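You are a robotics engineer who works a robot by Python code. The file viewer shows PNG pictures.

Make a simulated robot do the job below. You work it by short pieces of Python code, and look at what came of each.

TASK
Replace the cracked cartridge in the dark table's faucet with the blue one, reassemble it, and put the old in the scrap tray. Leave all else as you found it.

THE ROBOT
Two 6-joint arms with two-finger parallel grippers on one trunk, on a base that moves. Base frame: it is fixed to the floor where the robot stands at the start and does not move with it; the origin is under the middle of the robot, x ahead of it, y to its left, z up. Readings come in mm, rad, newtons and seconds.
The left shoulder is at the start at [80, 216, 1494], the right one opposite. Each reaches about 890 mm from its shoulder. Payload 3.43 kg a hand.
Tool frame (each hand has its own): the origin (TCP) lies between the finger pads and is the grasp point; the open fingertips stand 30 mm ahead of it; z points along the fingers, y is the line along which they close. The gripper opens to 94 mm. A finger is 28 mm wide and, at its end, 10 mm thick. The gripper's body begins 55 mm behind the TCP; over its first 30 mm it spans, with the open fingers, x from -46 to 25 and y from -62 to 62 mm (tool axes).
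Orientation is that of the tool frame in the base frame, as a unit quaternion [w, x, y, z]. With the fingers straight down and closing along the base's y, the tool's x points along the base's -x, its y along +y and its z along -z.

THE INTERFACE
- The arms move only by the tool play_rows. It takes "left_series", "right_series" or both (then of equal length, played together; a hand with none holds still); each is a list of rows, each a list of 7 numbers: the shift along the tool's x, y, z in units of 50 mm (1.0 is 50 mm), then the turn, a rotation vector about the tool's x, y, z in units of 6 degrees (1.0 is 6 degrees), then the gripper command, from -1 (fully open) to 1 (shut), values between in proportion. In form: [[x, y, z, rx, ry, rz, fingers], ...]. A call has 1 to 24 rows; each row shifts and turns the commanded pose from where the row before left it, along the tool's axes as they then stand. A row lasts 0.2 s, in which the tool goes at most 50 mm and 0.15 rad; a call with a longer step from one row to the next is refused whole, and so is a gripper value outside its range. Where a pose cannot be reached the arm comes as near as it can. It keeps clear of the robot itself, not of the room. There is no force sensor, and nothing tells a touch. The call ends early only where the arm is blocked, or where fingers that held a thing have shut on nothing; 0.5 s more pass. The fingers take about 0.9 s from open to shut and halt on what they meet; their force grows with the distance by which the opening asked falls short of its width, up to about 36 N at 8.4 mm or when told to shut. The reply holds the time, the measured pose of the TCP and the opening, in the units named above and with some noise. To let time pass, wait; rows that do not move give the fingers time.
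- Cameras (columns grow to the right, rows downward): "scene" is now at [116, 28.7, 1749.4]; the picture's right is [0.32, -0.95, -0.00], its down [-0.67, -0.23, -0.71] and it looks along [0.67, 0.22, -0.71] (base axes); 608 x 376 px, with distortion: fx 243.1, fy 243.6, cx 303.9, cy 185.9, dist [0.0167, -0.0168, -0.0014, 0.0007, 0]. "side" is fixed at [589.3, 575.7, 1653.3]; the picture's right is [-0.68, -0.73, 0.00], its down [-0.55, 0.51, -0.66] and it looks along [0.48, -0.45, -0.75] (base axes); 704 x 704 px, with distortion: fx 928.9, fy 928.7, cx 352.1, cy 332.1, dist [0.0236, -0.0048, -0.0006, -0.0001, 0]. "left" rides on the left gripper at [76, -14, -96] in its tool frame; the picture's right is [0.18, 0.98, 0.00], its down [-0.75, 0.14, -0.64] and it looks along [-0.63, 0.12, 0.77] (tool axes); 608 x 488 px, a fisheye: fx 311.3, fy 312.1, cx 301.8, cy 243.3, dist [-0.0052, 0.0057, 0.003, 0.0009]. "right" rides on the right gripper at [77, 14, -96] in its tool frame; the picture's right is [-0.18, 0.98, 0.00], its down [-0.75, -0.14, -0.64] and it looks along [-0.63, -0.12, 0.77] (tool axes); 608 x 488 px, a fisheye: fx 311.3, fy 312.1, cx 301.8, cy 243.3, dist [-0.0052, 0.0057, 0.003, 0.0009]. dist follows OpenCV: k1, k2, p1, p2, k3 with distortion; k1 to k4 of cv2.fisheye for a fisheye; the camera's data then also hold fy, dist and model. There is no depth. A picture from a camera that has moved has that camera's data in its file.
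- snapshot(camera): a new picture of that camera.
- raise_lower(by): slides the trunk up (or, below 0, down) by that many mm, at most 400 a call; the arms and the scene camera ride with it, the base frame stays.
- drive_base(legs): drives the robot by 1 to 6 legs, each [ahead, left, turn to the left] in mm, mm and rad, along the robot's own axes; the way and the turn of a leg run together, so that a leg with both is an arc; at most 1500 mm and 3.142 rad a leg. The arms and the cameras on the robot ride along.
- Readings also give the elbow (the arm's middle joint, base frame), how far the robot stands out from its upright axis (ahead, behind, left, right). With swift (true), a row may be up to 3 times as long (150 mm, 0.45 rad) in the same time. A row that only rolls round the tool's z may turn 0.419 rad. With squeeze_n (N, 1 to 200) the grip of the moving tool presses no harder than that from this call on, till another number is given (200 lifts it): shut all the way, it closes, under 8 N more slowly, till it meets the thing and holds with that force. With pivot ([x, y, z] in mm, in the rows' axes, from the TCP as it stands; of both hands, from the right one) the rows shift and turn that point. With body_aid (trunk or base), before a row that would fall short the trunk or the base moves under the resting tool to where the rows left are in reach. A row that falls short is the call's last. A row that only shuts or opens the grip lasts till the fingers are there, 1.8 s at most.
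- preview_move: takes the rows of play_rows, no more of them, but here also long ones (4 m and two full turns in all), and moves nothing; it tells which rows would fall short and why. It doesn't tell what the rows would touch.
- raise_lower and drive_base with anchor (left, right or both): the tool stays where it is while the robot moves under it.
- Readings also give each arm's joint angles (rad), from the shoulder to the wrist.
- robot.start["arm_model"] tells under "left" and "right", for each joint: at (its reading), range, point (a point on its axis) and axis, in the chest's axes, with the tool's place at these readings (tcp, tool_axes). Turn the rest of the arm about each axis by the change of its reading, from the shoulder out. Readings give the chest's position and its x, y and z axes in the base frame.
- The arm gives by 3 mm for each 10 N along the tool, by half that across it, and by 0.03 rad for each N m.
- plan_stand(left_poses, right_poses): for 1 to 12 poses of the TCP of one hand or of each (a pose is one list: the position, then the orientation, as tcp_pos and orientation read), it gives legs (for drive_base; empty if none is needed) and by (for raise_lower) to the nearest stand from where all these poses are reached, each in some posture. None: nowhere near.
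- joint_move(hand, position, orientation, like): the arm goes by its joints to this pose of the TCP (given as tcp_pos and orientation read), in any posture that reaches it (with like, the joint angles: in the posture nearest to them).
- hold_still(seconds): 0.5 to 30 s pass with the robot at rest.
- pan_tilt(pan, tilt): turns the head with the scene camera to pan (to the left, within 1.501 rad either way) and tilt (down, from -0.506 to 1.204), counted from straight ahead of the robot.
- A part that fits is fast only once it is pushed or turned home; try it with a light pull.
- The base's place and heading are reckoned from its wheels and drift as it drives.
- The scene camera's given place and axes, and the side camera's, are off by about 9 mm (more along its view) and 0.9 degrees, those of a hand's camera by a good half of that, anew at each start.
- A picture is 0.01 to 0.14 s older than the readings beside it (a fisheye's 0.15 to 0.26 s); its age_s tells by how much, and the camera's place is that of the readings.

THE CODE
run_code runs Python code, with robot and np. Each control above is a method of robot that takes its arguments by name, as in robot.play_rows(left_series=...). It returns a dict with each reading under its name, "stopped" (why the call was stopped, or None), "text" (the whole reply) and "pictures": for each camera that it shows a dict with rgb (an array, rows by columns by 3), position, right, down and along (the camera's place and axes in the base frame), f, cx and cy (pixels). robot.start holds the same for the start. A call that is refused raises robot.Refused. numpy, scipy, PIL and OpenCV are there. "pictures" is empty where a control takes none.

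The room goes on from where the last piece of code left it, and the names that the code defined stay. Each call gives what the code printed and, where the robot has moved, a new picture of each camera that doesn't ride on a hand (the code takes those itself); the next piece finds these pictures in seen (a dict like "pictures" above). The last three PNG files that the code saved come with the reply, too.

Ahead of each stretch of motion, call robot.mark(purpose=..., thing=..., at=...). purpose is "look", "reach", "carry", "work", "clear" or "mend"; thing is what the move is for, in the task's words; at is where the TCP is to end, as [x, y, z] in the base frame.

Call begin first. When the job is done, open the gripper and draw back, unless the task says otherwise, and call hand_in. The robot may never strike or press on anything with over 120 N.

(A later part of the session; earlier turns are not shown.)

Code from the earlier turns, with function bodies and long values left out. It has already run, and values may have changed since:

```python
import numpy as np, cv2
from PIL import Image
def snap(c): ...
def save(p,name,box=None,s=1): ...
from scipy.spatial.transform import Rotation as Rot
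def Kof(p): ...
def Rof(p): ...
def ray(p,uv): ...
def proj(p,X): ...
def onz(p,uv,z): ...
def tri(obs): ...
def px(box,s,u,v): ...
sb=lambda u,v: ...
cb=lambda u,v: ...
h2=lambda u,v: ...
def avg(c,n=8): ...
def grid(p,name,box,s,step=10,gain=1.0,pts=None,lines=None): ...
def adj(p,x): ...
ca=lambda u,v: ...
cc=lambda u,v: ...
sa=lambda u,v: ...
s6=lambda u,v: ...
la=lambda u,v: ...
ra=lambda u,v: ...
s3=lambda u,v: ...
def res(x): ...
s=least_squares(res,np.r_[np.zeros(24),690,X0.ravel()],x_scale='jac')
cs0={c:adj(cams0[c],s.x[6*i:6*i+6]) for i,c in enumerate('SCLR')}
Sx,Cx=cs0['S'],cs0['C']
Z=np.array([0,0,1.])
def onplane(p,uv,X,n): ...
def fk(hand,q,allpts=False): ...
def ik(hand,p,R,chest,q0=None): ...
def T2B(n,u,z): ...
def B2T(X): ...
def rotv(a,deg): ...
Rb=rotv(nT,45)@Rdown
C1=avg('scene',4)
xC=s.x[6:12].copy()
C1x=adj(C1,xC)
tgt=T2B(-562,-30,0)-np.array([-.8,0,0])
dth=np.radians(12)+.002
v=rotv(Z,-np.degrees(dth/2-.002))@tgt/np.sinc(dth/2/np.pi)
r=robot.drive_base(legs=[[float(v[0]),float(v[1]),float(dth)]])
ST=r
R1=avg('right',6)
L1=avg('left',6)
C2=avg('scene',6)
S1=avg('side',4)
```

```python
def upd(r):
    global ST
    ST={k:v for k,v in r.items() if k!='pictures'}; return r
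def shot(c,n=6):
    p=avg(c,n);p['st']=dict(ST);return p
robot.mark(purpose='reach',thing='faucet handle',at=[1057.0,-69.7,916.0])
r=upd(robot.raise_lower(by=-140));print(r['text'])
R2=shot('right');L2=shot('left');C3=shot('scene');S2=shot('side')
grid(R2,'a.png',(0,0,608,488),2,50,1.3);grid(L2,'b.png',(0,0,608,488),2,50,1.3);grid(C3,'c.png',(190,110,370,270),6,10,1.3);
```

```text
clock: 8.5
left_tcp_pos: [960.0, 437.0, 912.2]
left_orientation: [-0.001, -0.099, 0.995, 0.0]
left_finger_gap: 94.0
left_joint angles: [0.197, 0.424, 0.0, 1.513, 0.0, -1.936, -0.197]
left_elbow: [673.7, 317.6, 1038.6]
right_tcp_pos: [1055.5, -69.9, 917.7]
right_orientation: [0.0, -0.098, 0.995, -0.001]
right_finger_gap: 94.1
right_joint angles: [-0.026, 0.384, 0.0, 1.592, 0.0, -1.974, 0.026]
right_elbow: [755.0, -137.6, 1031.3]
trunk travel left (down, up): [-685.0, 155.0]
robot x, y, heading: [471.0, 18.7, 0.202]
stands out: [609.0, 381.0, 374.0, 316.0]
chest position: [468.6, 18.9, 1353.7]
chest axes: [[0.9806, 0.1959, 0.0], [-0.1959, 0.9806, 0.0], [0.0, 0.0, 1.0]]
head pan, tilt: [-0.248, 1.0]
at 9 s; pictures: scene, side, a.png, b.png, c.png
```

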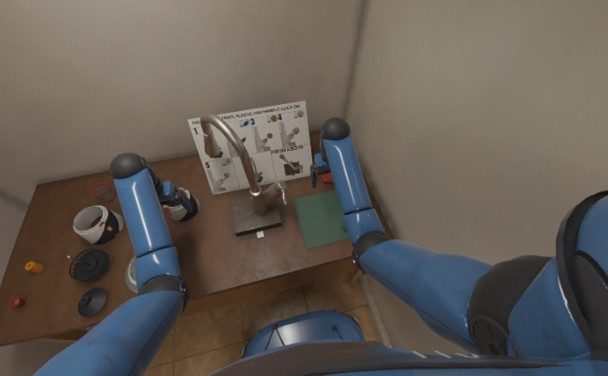

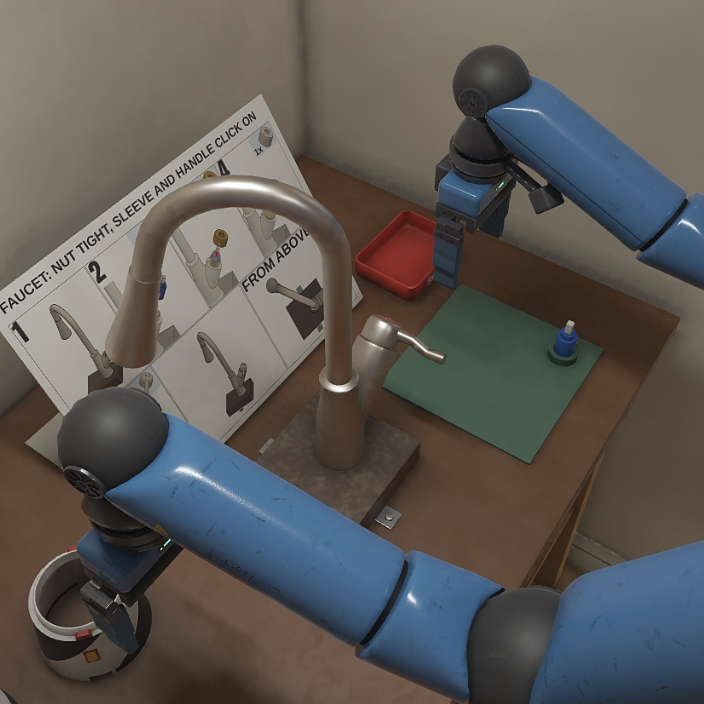

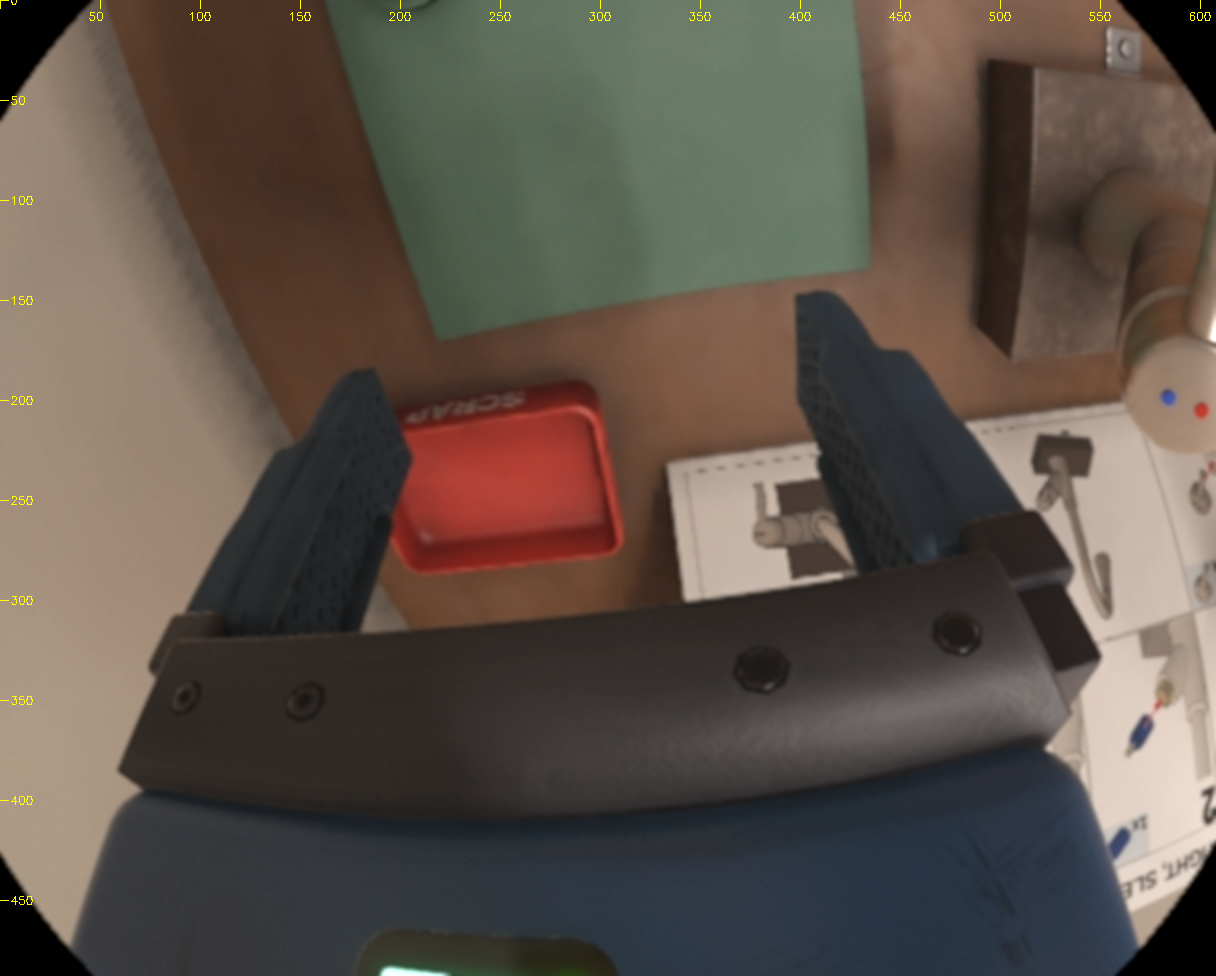

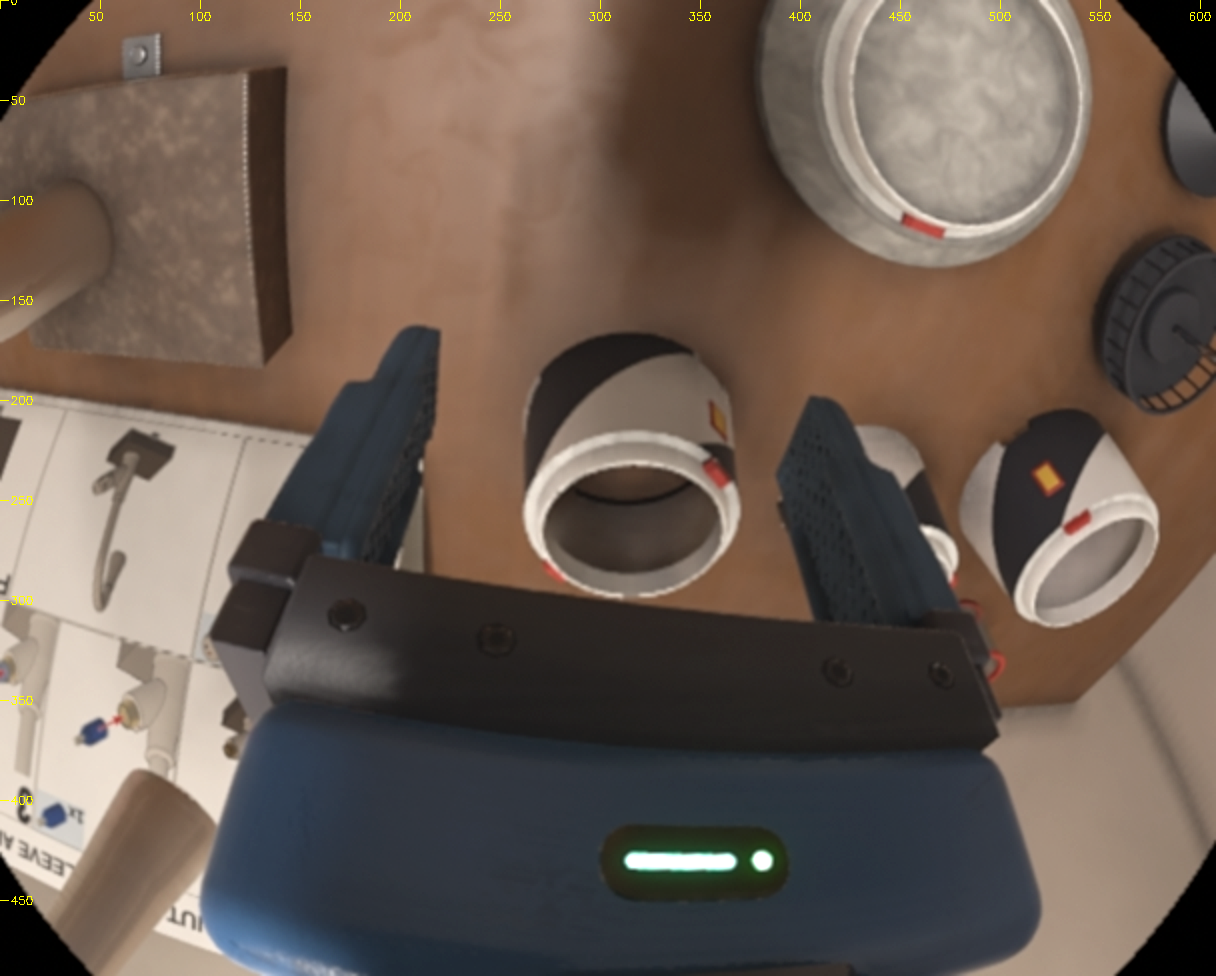

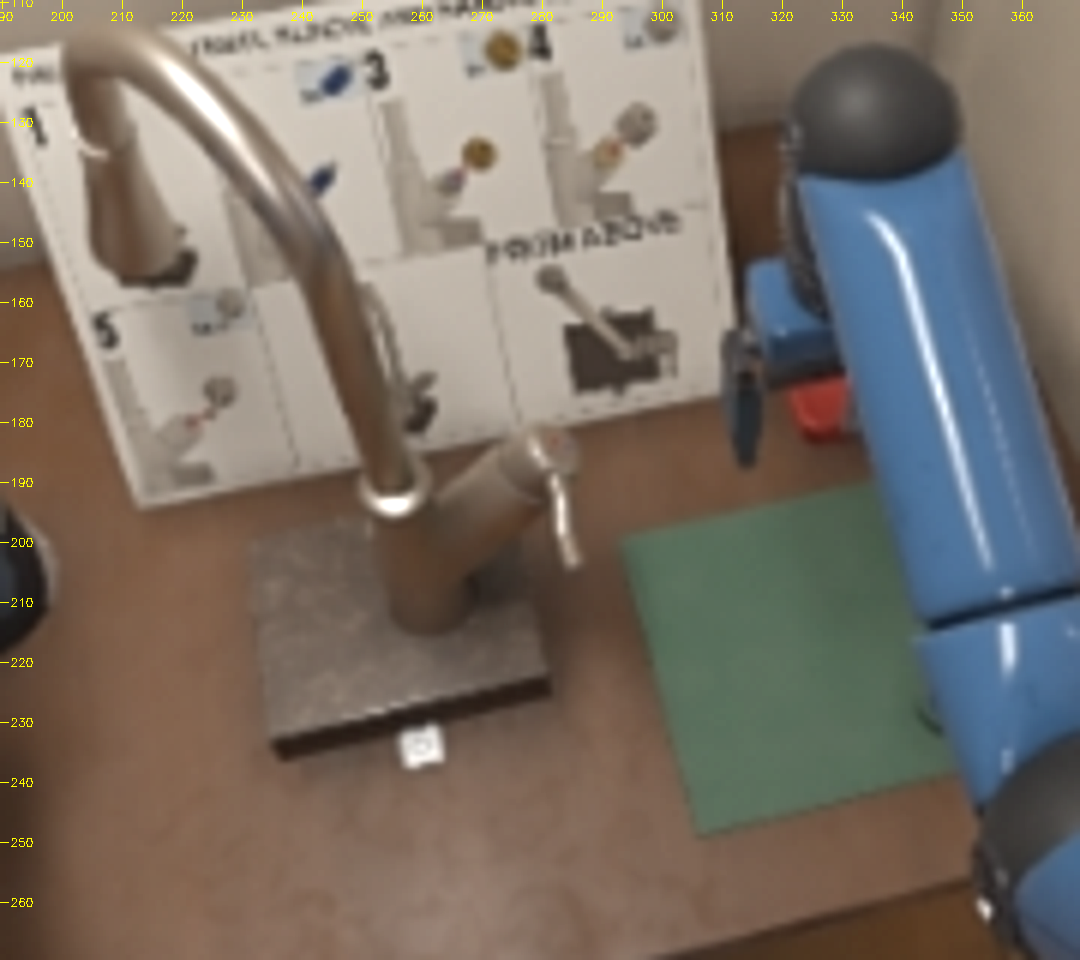

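```python
from scipy.spatial.transform import Slerp
def q2R(q): return Rot.from_quat([q[1],q[2],q[3],q[0]]).as_matrix()
def meas(st=None,hand='right'):
    st=st or ST; return np.array(st[hand+'_tcp_pos'],float),q2R(st[hand+'_orientation'])
def gcmd(gap): return float(np.clip(1-2*gap/94.,-1,1))
CMD={'p':meas()[0],'R':meas()[1],'g':94.}
def rows_from(poses,start=None):
    p,R=start or (CMD['p'],CMD['R']);rows=[]
    for p2,R2,g in poses:
        rows.append([float(a) for a in np.r_[R.T@(p2-p)/50,Rot.from_matrix(R.T@R2).as_rotvec()/np.radians(6),gcmd(g)]]);p,R=p2,R2
    return rows
def path(wps,v=35.,w=.12,blend=15.,ease=True,start=None):
    """wps: (p,R,gap[,v]) ; smooth path sampled once a row"""
    st=start or (CMD['p'],CMD['R'],CMD['g'])
    W=[st]+[x[:3] for x in wps];T=[0]
    for i,x in enumerate(wps):
        vv=x[3] if len(x)>3 else v
        T.append(T[-1]+max(np.linalg.norm(W[i+1][0]-W[i][0])/vv,Rot.from_matrix(W[i][1].T@W[i+1][1]).magnitude()/w,1e-3))
    T=np.array(T);P=np.array([x[0] for x in W]);G=np.array([x[2] for x in W],float)
    sl=Slerp(T,Rot.from_matrix([x[1] for x in W]))
    lin=lambda t:(np.array([np.interp(t,T,P[:,k]) for k in range(3)]),sl(np.clip(t,0,T[-1])))
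    def at(t):
        for i in range(1,len(T)-1):
            b=min(1.0,.45*(T[i]-T[i-1]),.45*(T[i+1]-T[i])) if blend else 0
            if abs(t-T[i])<b:
                a=(t-T[i]+b)/(2*b);(p0,r0),(p1,r1),(p2,r2)=lin(T[i]-b),lin(T[i]),lin(T[i]+b)
                rv=(1-a)**2*(r1.inv()*r0).as_rotvec()+a*a*(r1.inv()*r2).as_rotvec()
                return (1-a)**2*p0+2*a*(1-a)*p1+a*a*p2,(r1*Rot.from_rotvec(rv)).as_matrix()
        p,r=lin(t);return p,r.as_matrix()
    n=max(1,int(np.ceil(T[-1]+(1.0 if ease and T[-1]>1.5 else 0))))
    wt=np.ones(n)
    if ease and n>2: wt[0]=wt[-1]=.5
    ts=np.cumsum(wt)/wt.sum()*T[-1]
    return [(*at(t),float(np.interp(t,T,G))) for t in ts]
def play(poses,quiet=False,**kw):
    r=None
    for i in range(0,len(poses),24):
        ch=poses[i:i+24]
        r=upd(robot.play_rows(right_series=rows_from(ch),**kw))
        CMD['p'],CMD['R'],CMD['g']=ch[-1]
        if r['stopped']:
            print('STOPPED',r['stopped']);print(r['text']);break
    if not quiet: rep()
    return r
def rep():
    p,R=meas()
    print('t',ST['clock'],'T',B2T(p),'err tool',CMD['R'].T@(p-CMD['p']),'deg',np.degrees(Rot.from_matrix(CMD['R'].T@R).as_rotvec()),'gap',ST['right_finger_gap'],'q',ST['right_joint angles'],'chest',ST['chest position'])
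def prev(poses):
    print(robot.preview_move(right_series=rows_from(poses[:24]))['text'])
print(ST['right_orientation'],ST['right_tcp_pos'])
for nm,o in{'red':[(R1,h2(970,230)),(R2,h2(1201,410))],'blue':[(R1,h2(948,226)),(R2,h2(1168,397))],'screw':[(R1,h2(984,35)),(R2,h2(1125,49)),(L1,h2(272,44)),(L2,h2(140,55))],'matBR':[(R1,h2(489,252)),(R2,h2(439,341))],'matBL':[(R1,h2(794,200)),(R2,h2(870,268))]}.items():
    X,e=tri(o);print(nm,B2T(X),e)
X,e=tri([(R1,h2(970,230)),(R2,h2(1201,410)),(Sx,s6(519,173))]);print(B2T(X),e)
```

```text
[0.0, -0.098, 0.995, -0.001] [1055.5, -69.9, 917.7]
red [-16.988 -82.181 915.309] [array([ 0.6, -1. ]), array([-1.1,  1.5])]
blue [-16.694 -89.22  907.617] [array([ 0.6, -1.1]), array([-1.2,  1.6])]
screw [-92.994  40.651 732.934] [array([1.2, 4.3]), array([-1.2,  8.7]), array([-0.6, -6.3]), array([ 0.8, -6.7])]
matBR [  11.89  -328.327  744.428] [array([-0.7, -0.4]), array([1. , 0.5])]
matBL [  16.266 -114.339  731.197] [array([ 0.4, -0.5]), array([-0.6,  0.6])]
[-12.864 -79.816 914.165] [array([2. , 2.9]), array([-2.2,  6.1]), array([4.2, 3.7])]
at 9 s; pictures: none, as the robot has not moved
```

```python
H=T2B(-13,-85,907);ax=-Rb[:,2]
pp=H+75*ax
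ps=path([(pp,Rb,62)]);prev(ps)
robot.mark(purpose='reach',thing='faucet handle',at=[float(a) for a in H+10*ax])
play(ps)
R3=shot('right');C4=shot('scene');S3=shot('side')
grid(R3,'a.png',(0,0,608,488),2,50,1.3);grid(S3,'b.png',(300,130,560,420),4,10,1.3);
```

```text
every row is in reach
t 10.8 T [ -15.071 -138.094  959.   ] err tool [ 2.071 -0.773  0.687] deg [ 0.074 -0.168  0.127] gap 61.0 q [0.063, 0.403, 0.0, 1.503, 0.824, -1.857, 0.194] chest [469.0, 19.1, 1353.6]
at 11 s; pictures: scene, side, a.png, b.png
```

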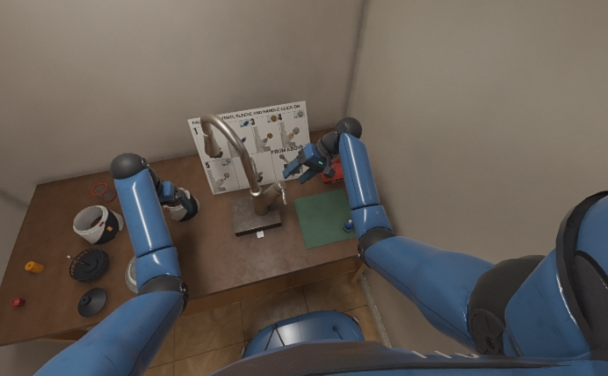

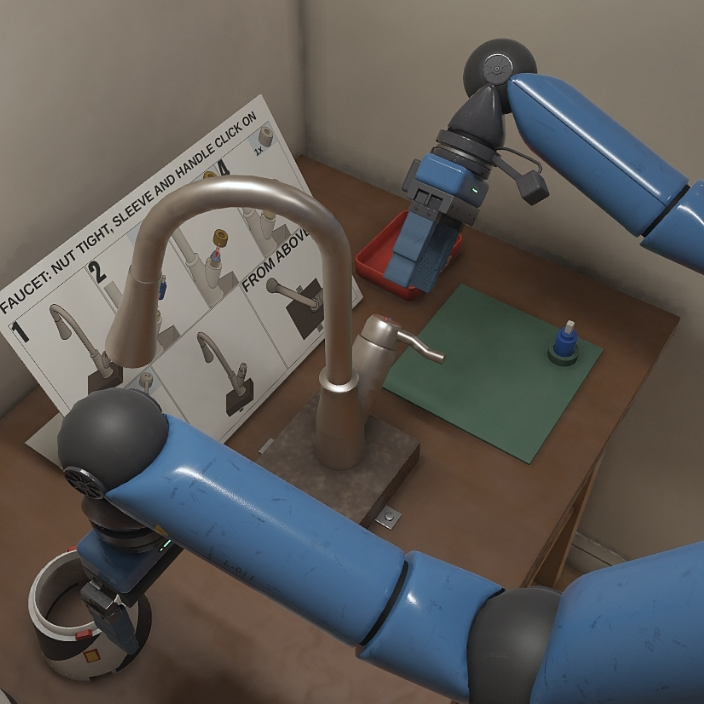

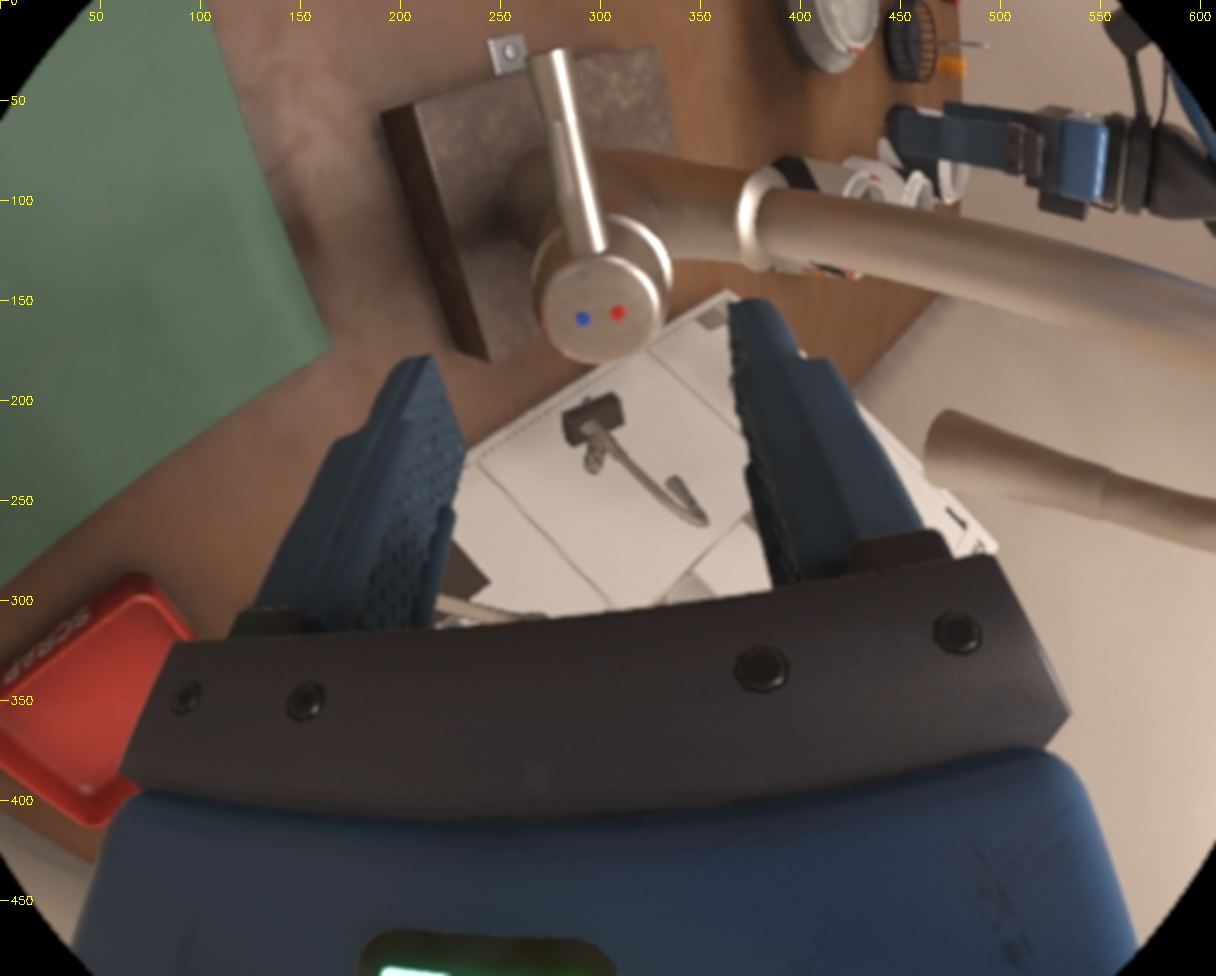

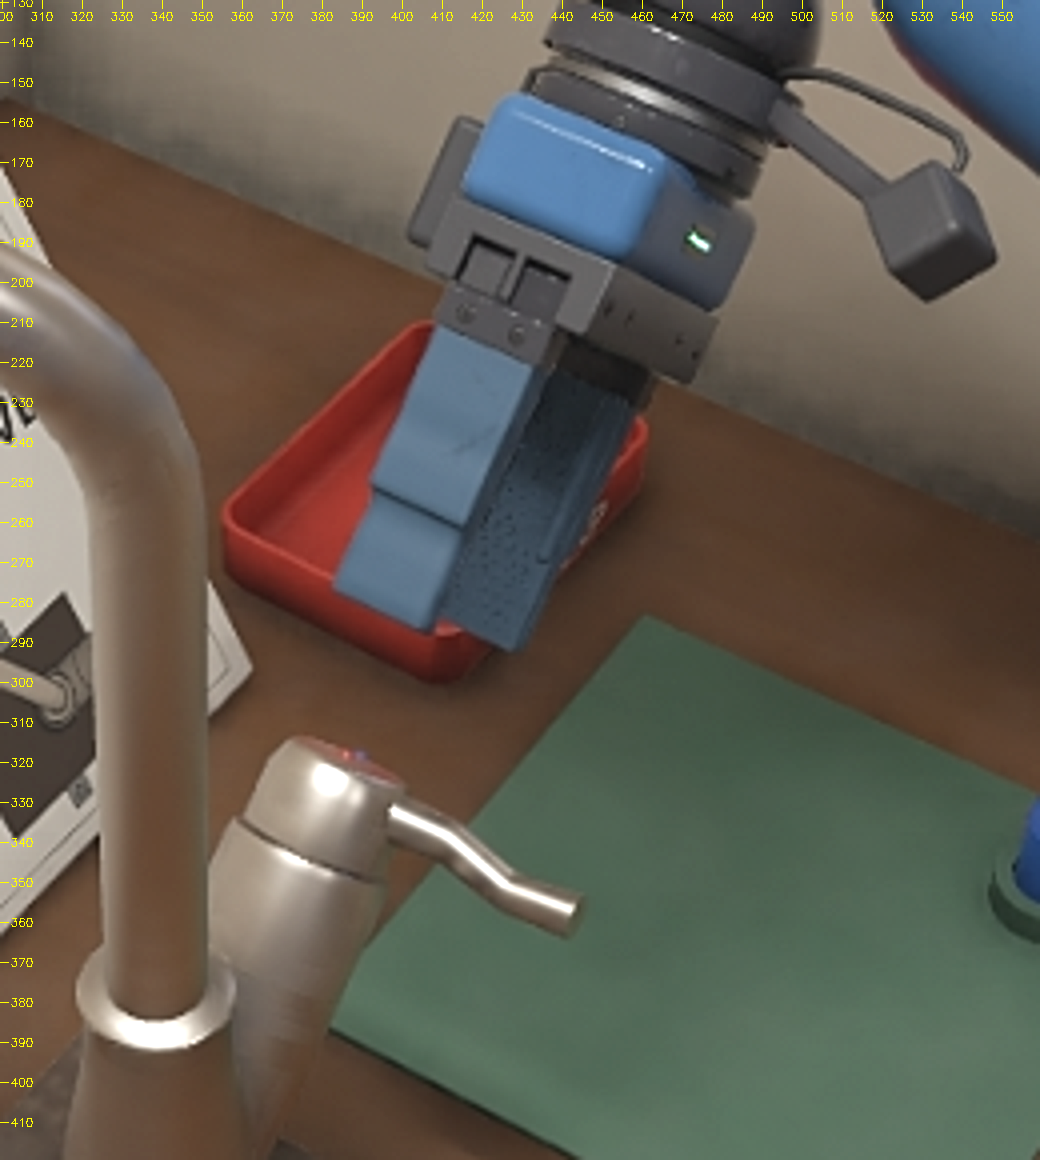

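```python
def tool2b(p,x,hand='right'):
    a,R=meas(p['st'],hand);return a+np.array(x,float)@R.T
def fing(p,g=None):
    g=g or p['st']['right_finger_gap']
    return [tool2b(p,[[14,sy*g/2,-20],[14,sy*g/2,5],[14,sy*g/2,30],[-14,sy*g/2,30],[-14,sy*g/2,5],[-14,sy*g/2,-20]]) for sy in(1,-1)]
grid(R3,'a.png',(150,5,420,250),5,10,1.5,lines=[proj(R3,l) for l in fing(R3)])
grid(R1,'b.png',(380,0,600,180),6,10,1.4)
grid(R2,'c.png',(390,5,608,235),5,10,1.5,lines=[proj(R2,l) for l in fing(R2)]);
for p in (R1,R2,R3):
    a,R=meas(p['st']);print(R.T@(p['position']-a),(R.T@Rof(p)).T.ravel())
```

```text
[ 77.928  14.062 -96.655] [-0.186  0.983 -0.002 -0.754 -0.144 -0.641 -0.63  -0.118  0.767]
[ 77.459  13.38  -94.712] [-0.182  0.983 -0.003 -0.754 -0.142 -0.642 -0.631 -0.115  0.767]
[ 76.054  13.779 -96.196] [-0.185  0.983  0.001 -0.754 -0.141 -0.641 -0.63  -0.119  0.767]
at 11 s; pictures: a.png, b.png, c.png
```

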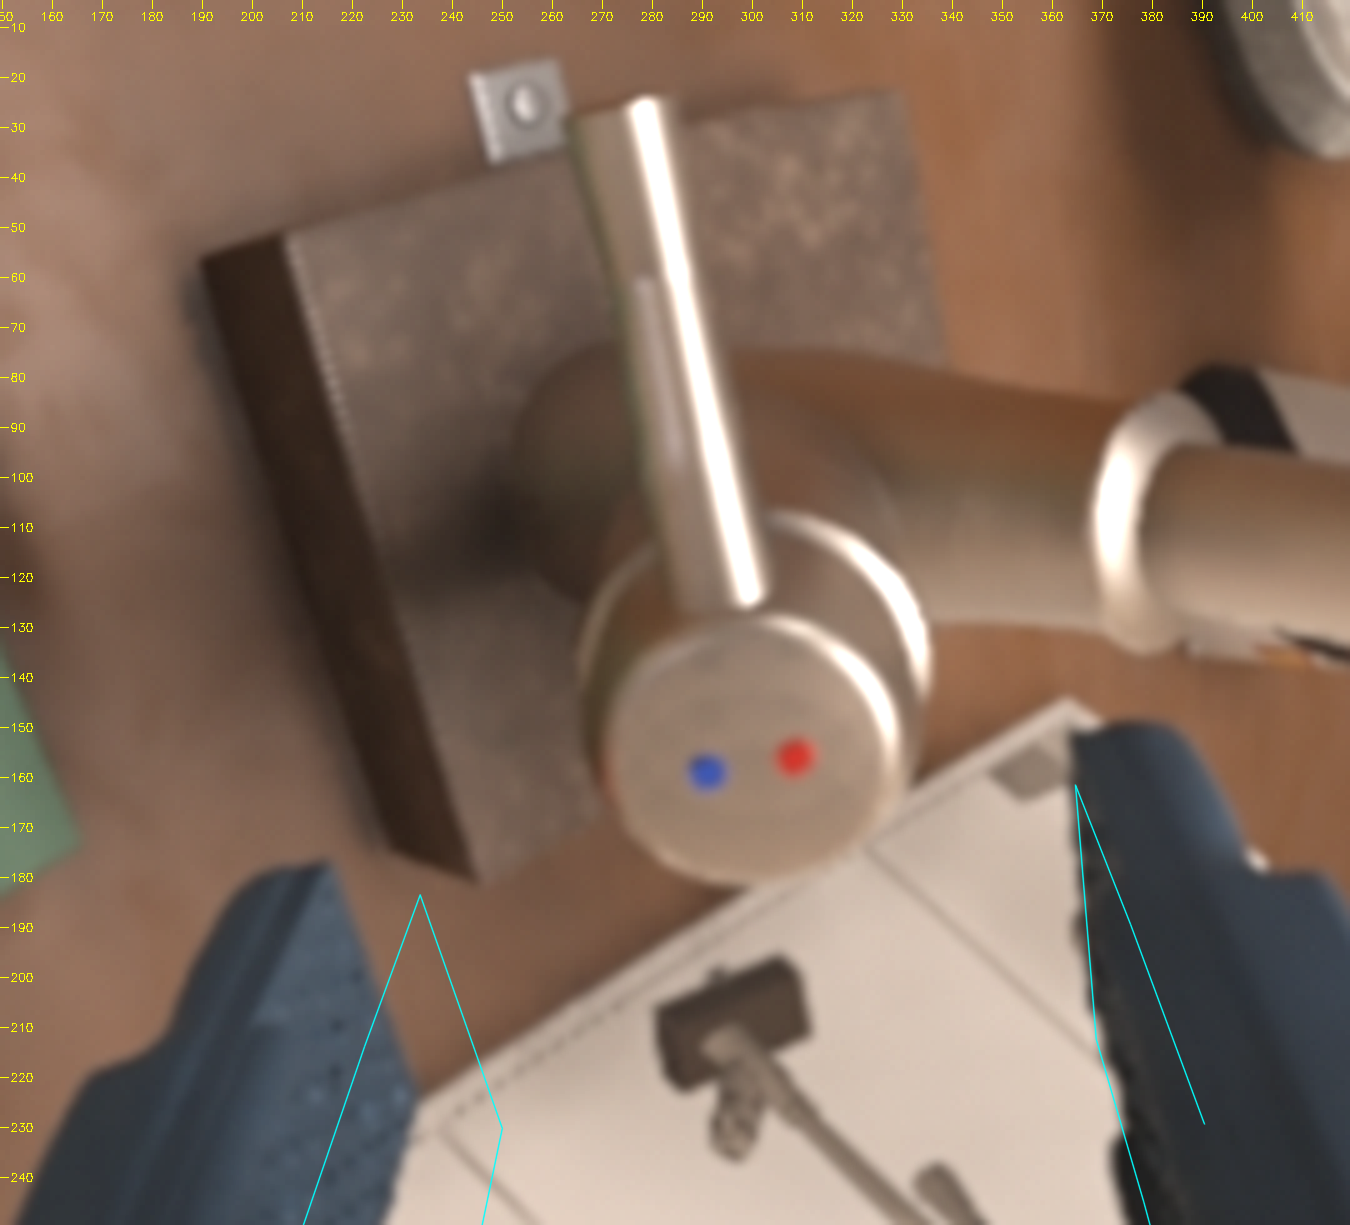

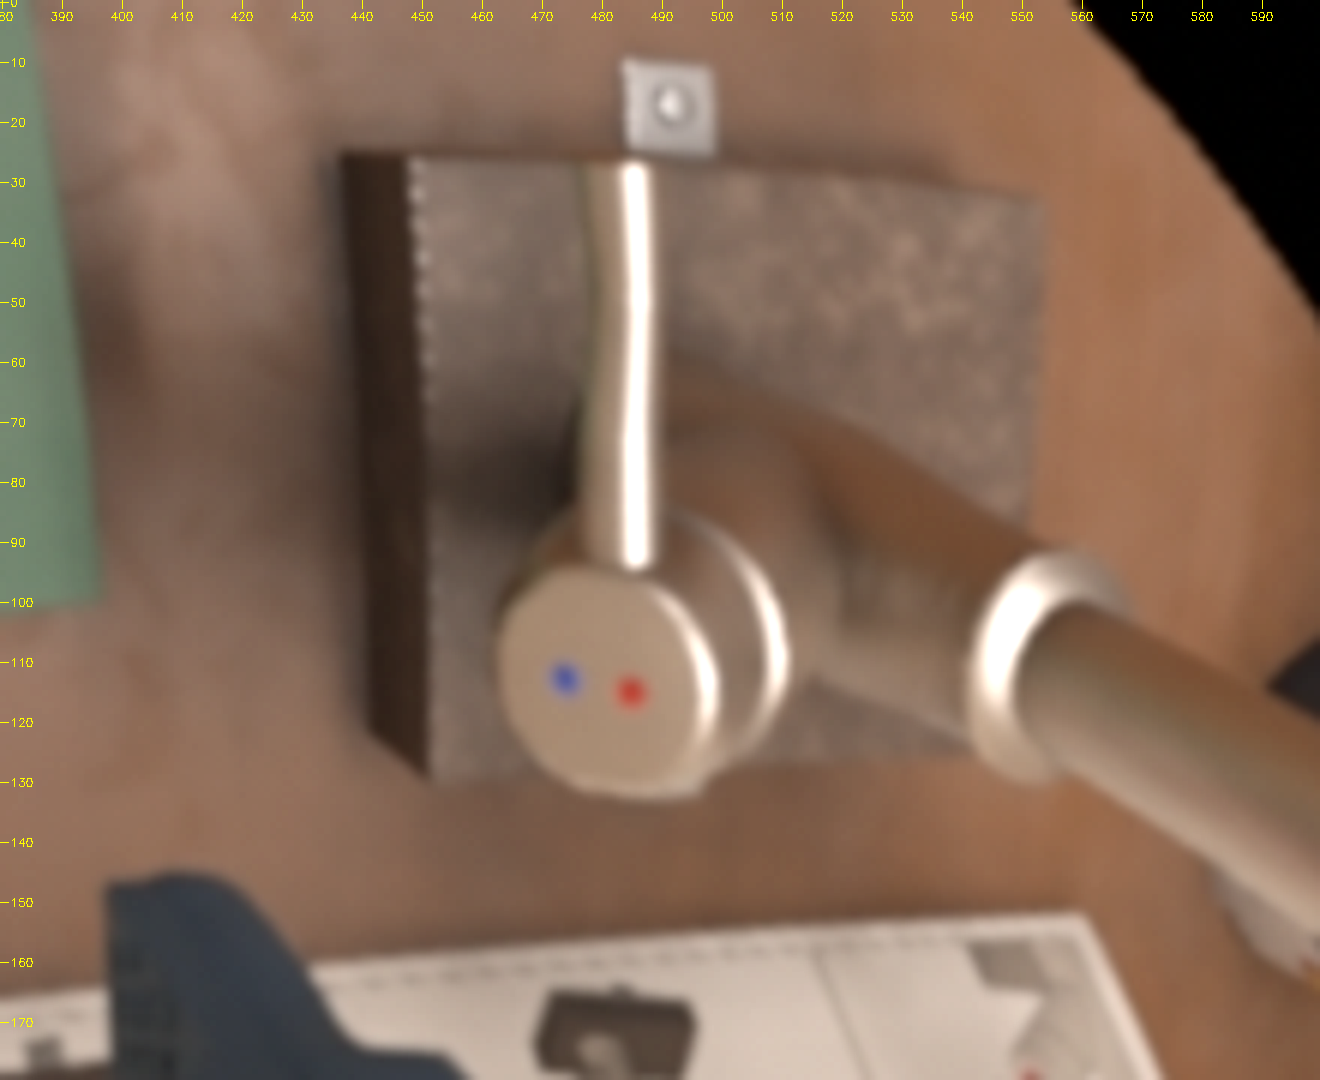

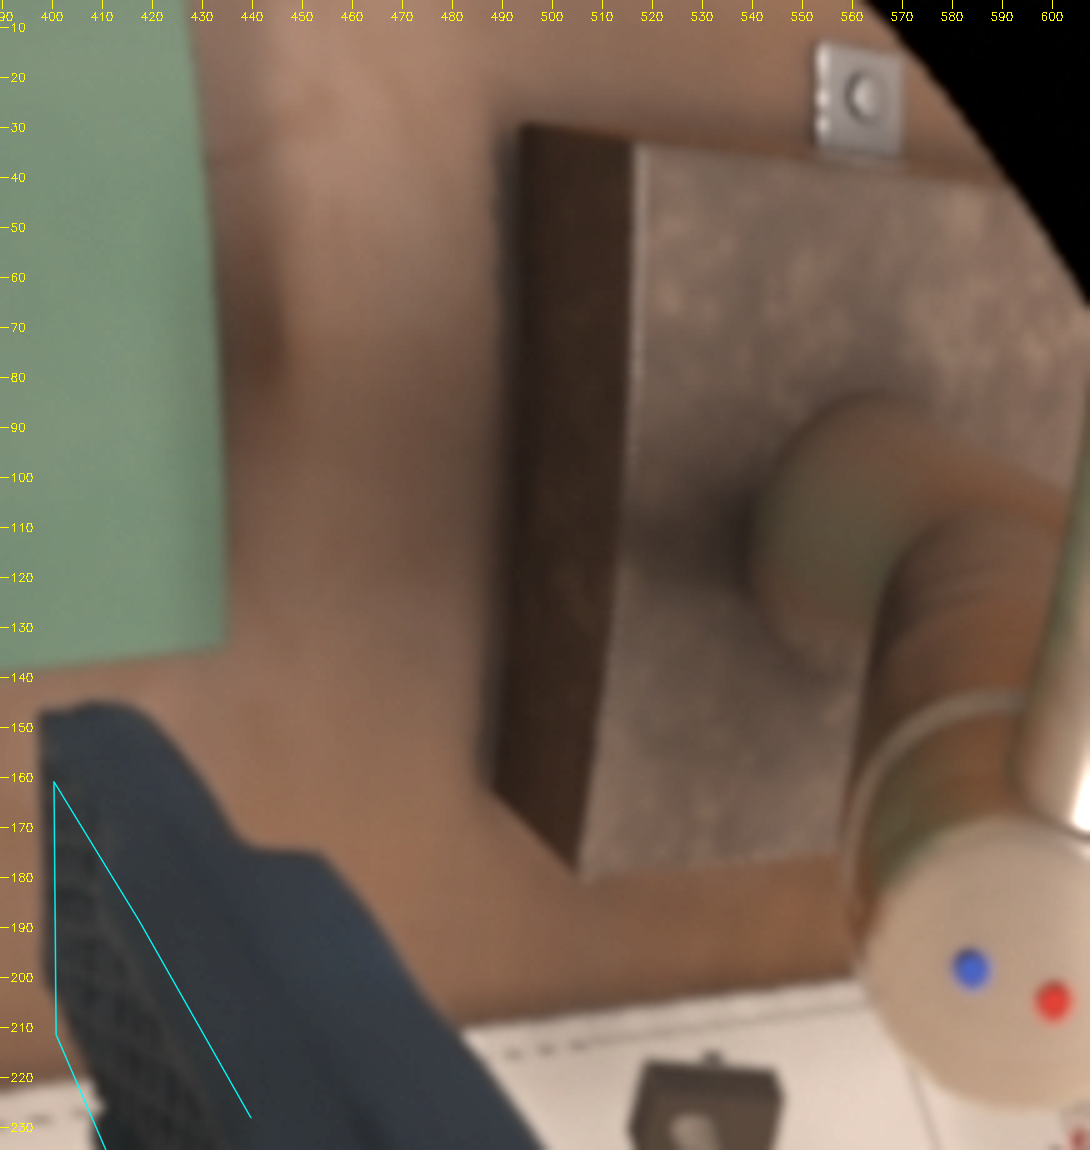

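```python
grid(L1,'a.png',(0,0,250,190),5,10,1.4)
grid(L2,'b.png',(0,0,180,200),5,10,1.4)
a=grid(S1,None,(430,120,530,205),6,10,1.5);b=grid(S2,None,(420,205,520,290),6,10,1.5);c=grid(S3,None,(370,215,470,300),6,10,1.5);d=grid(R2,None,(140,160,240,245),6,10,1.5)
Image.fromarray(np.vstack([np.hstack([a,b]),np.hstack([c,d])])).save('c.png')
```

```text
at 11 s; pictures: a.png, b.png, c.png
```

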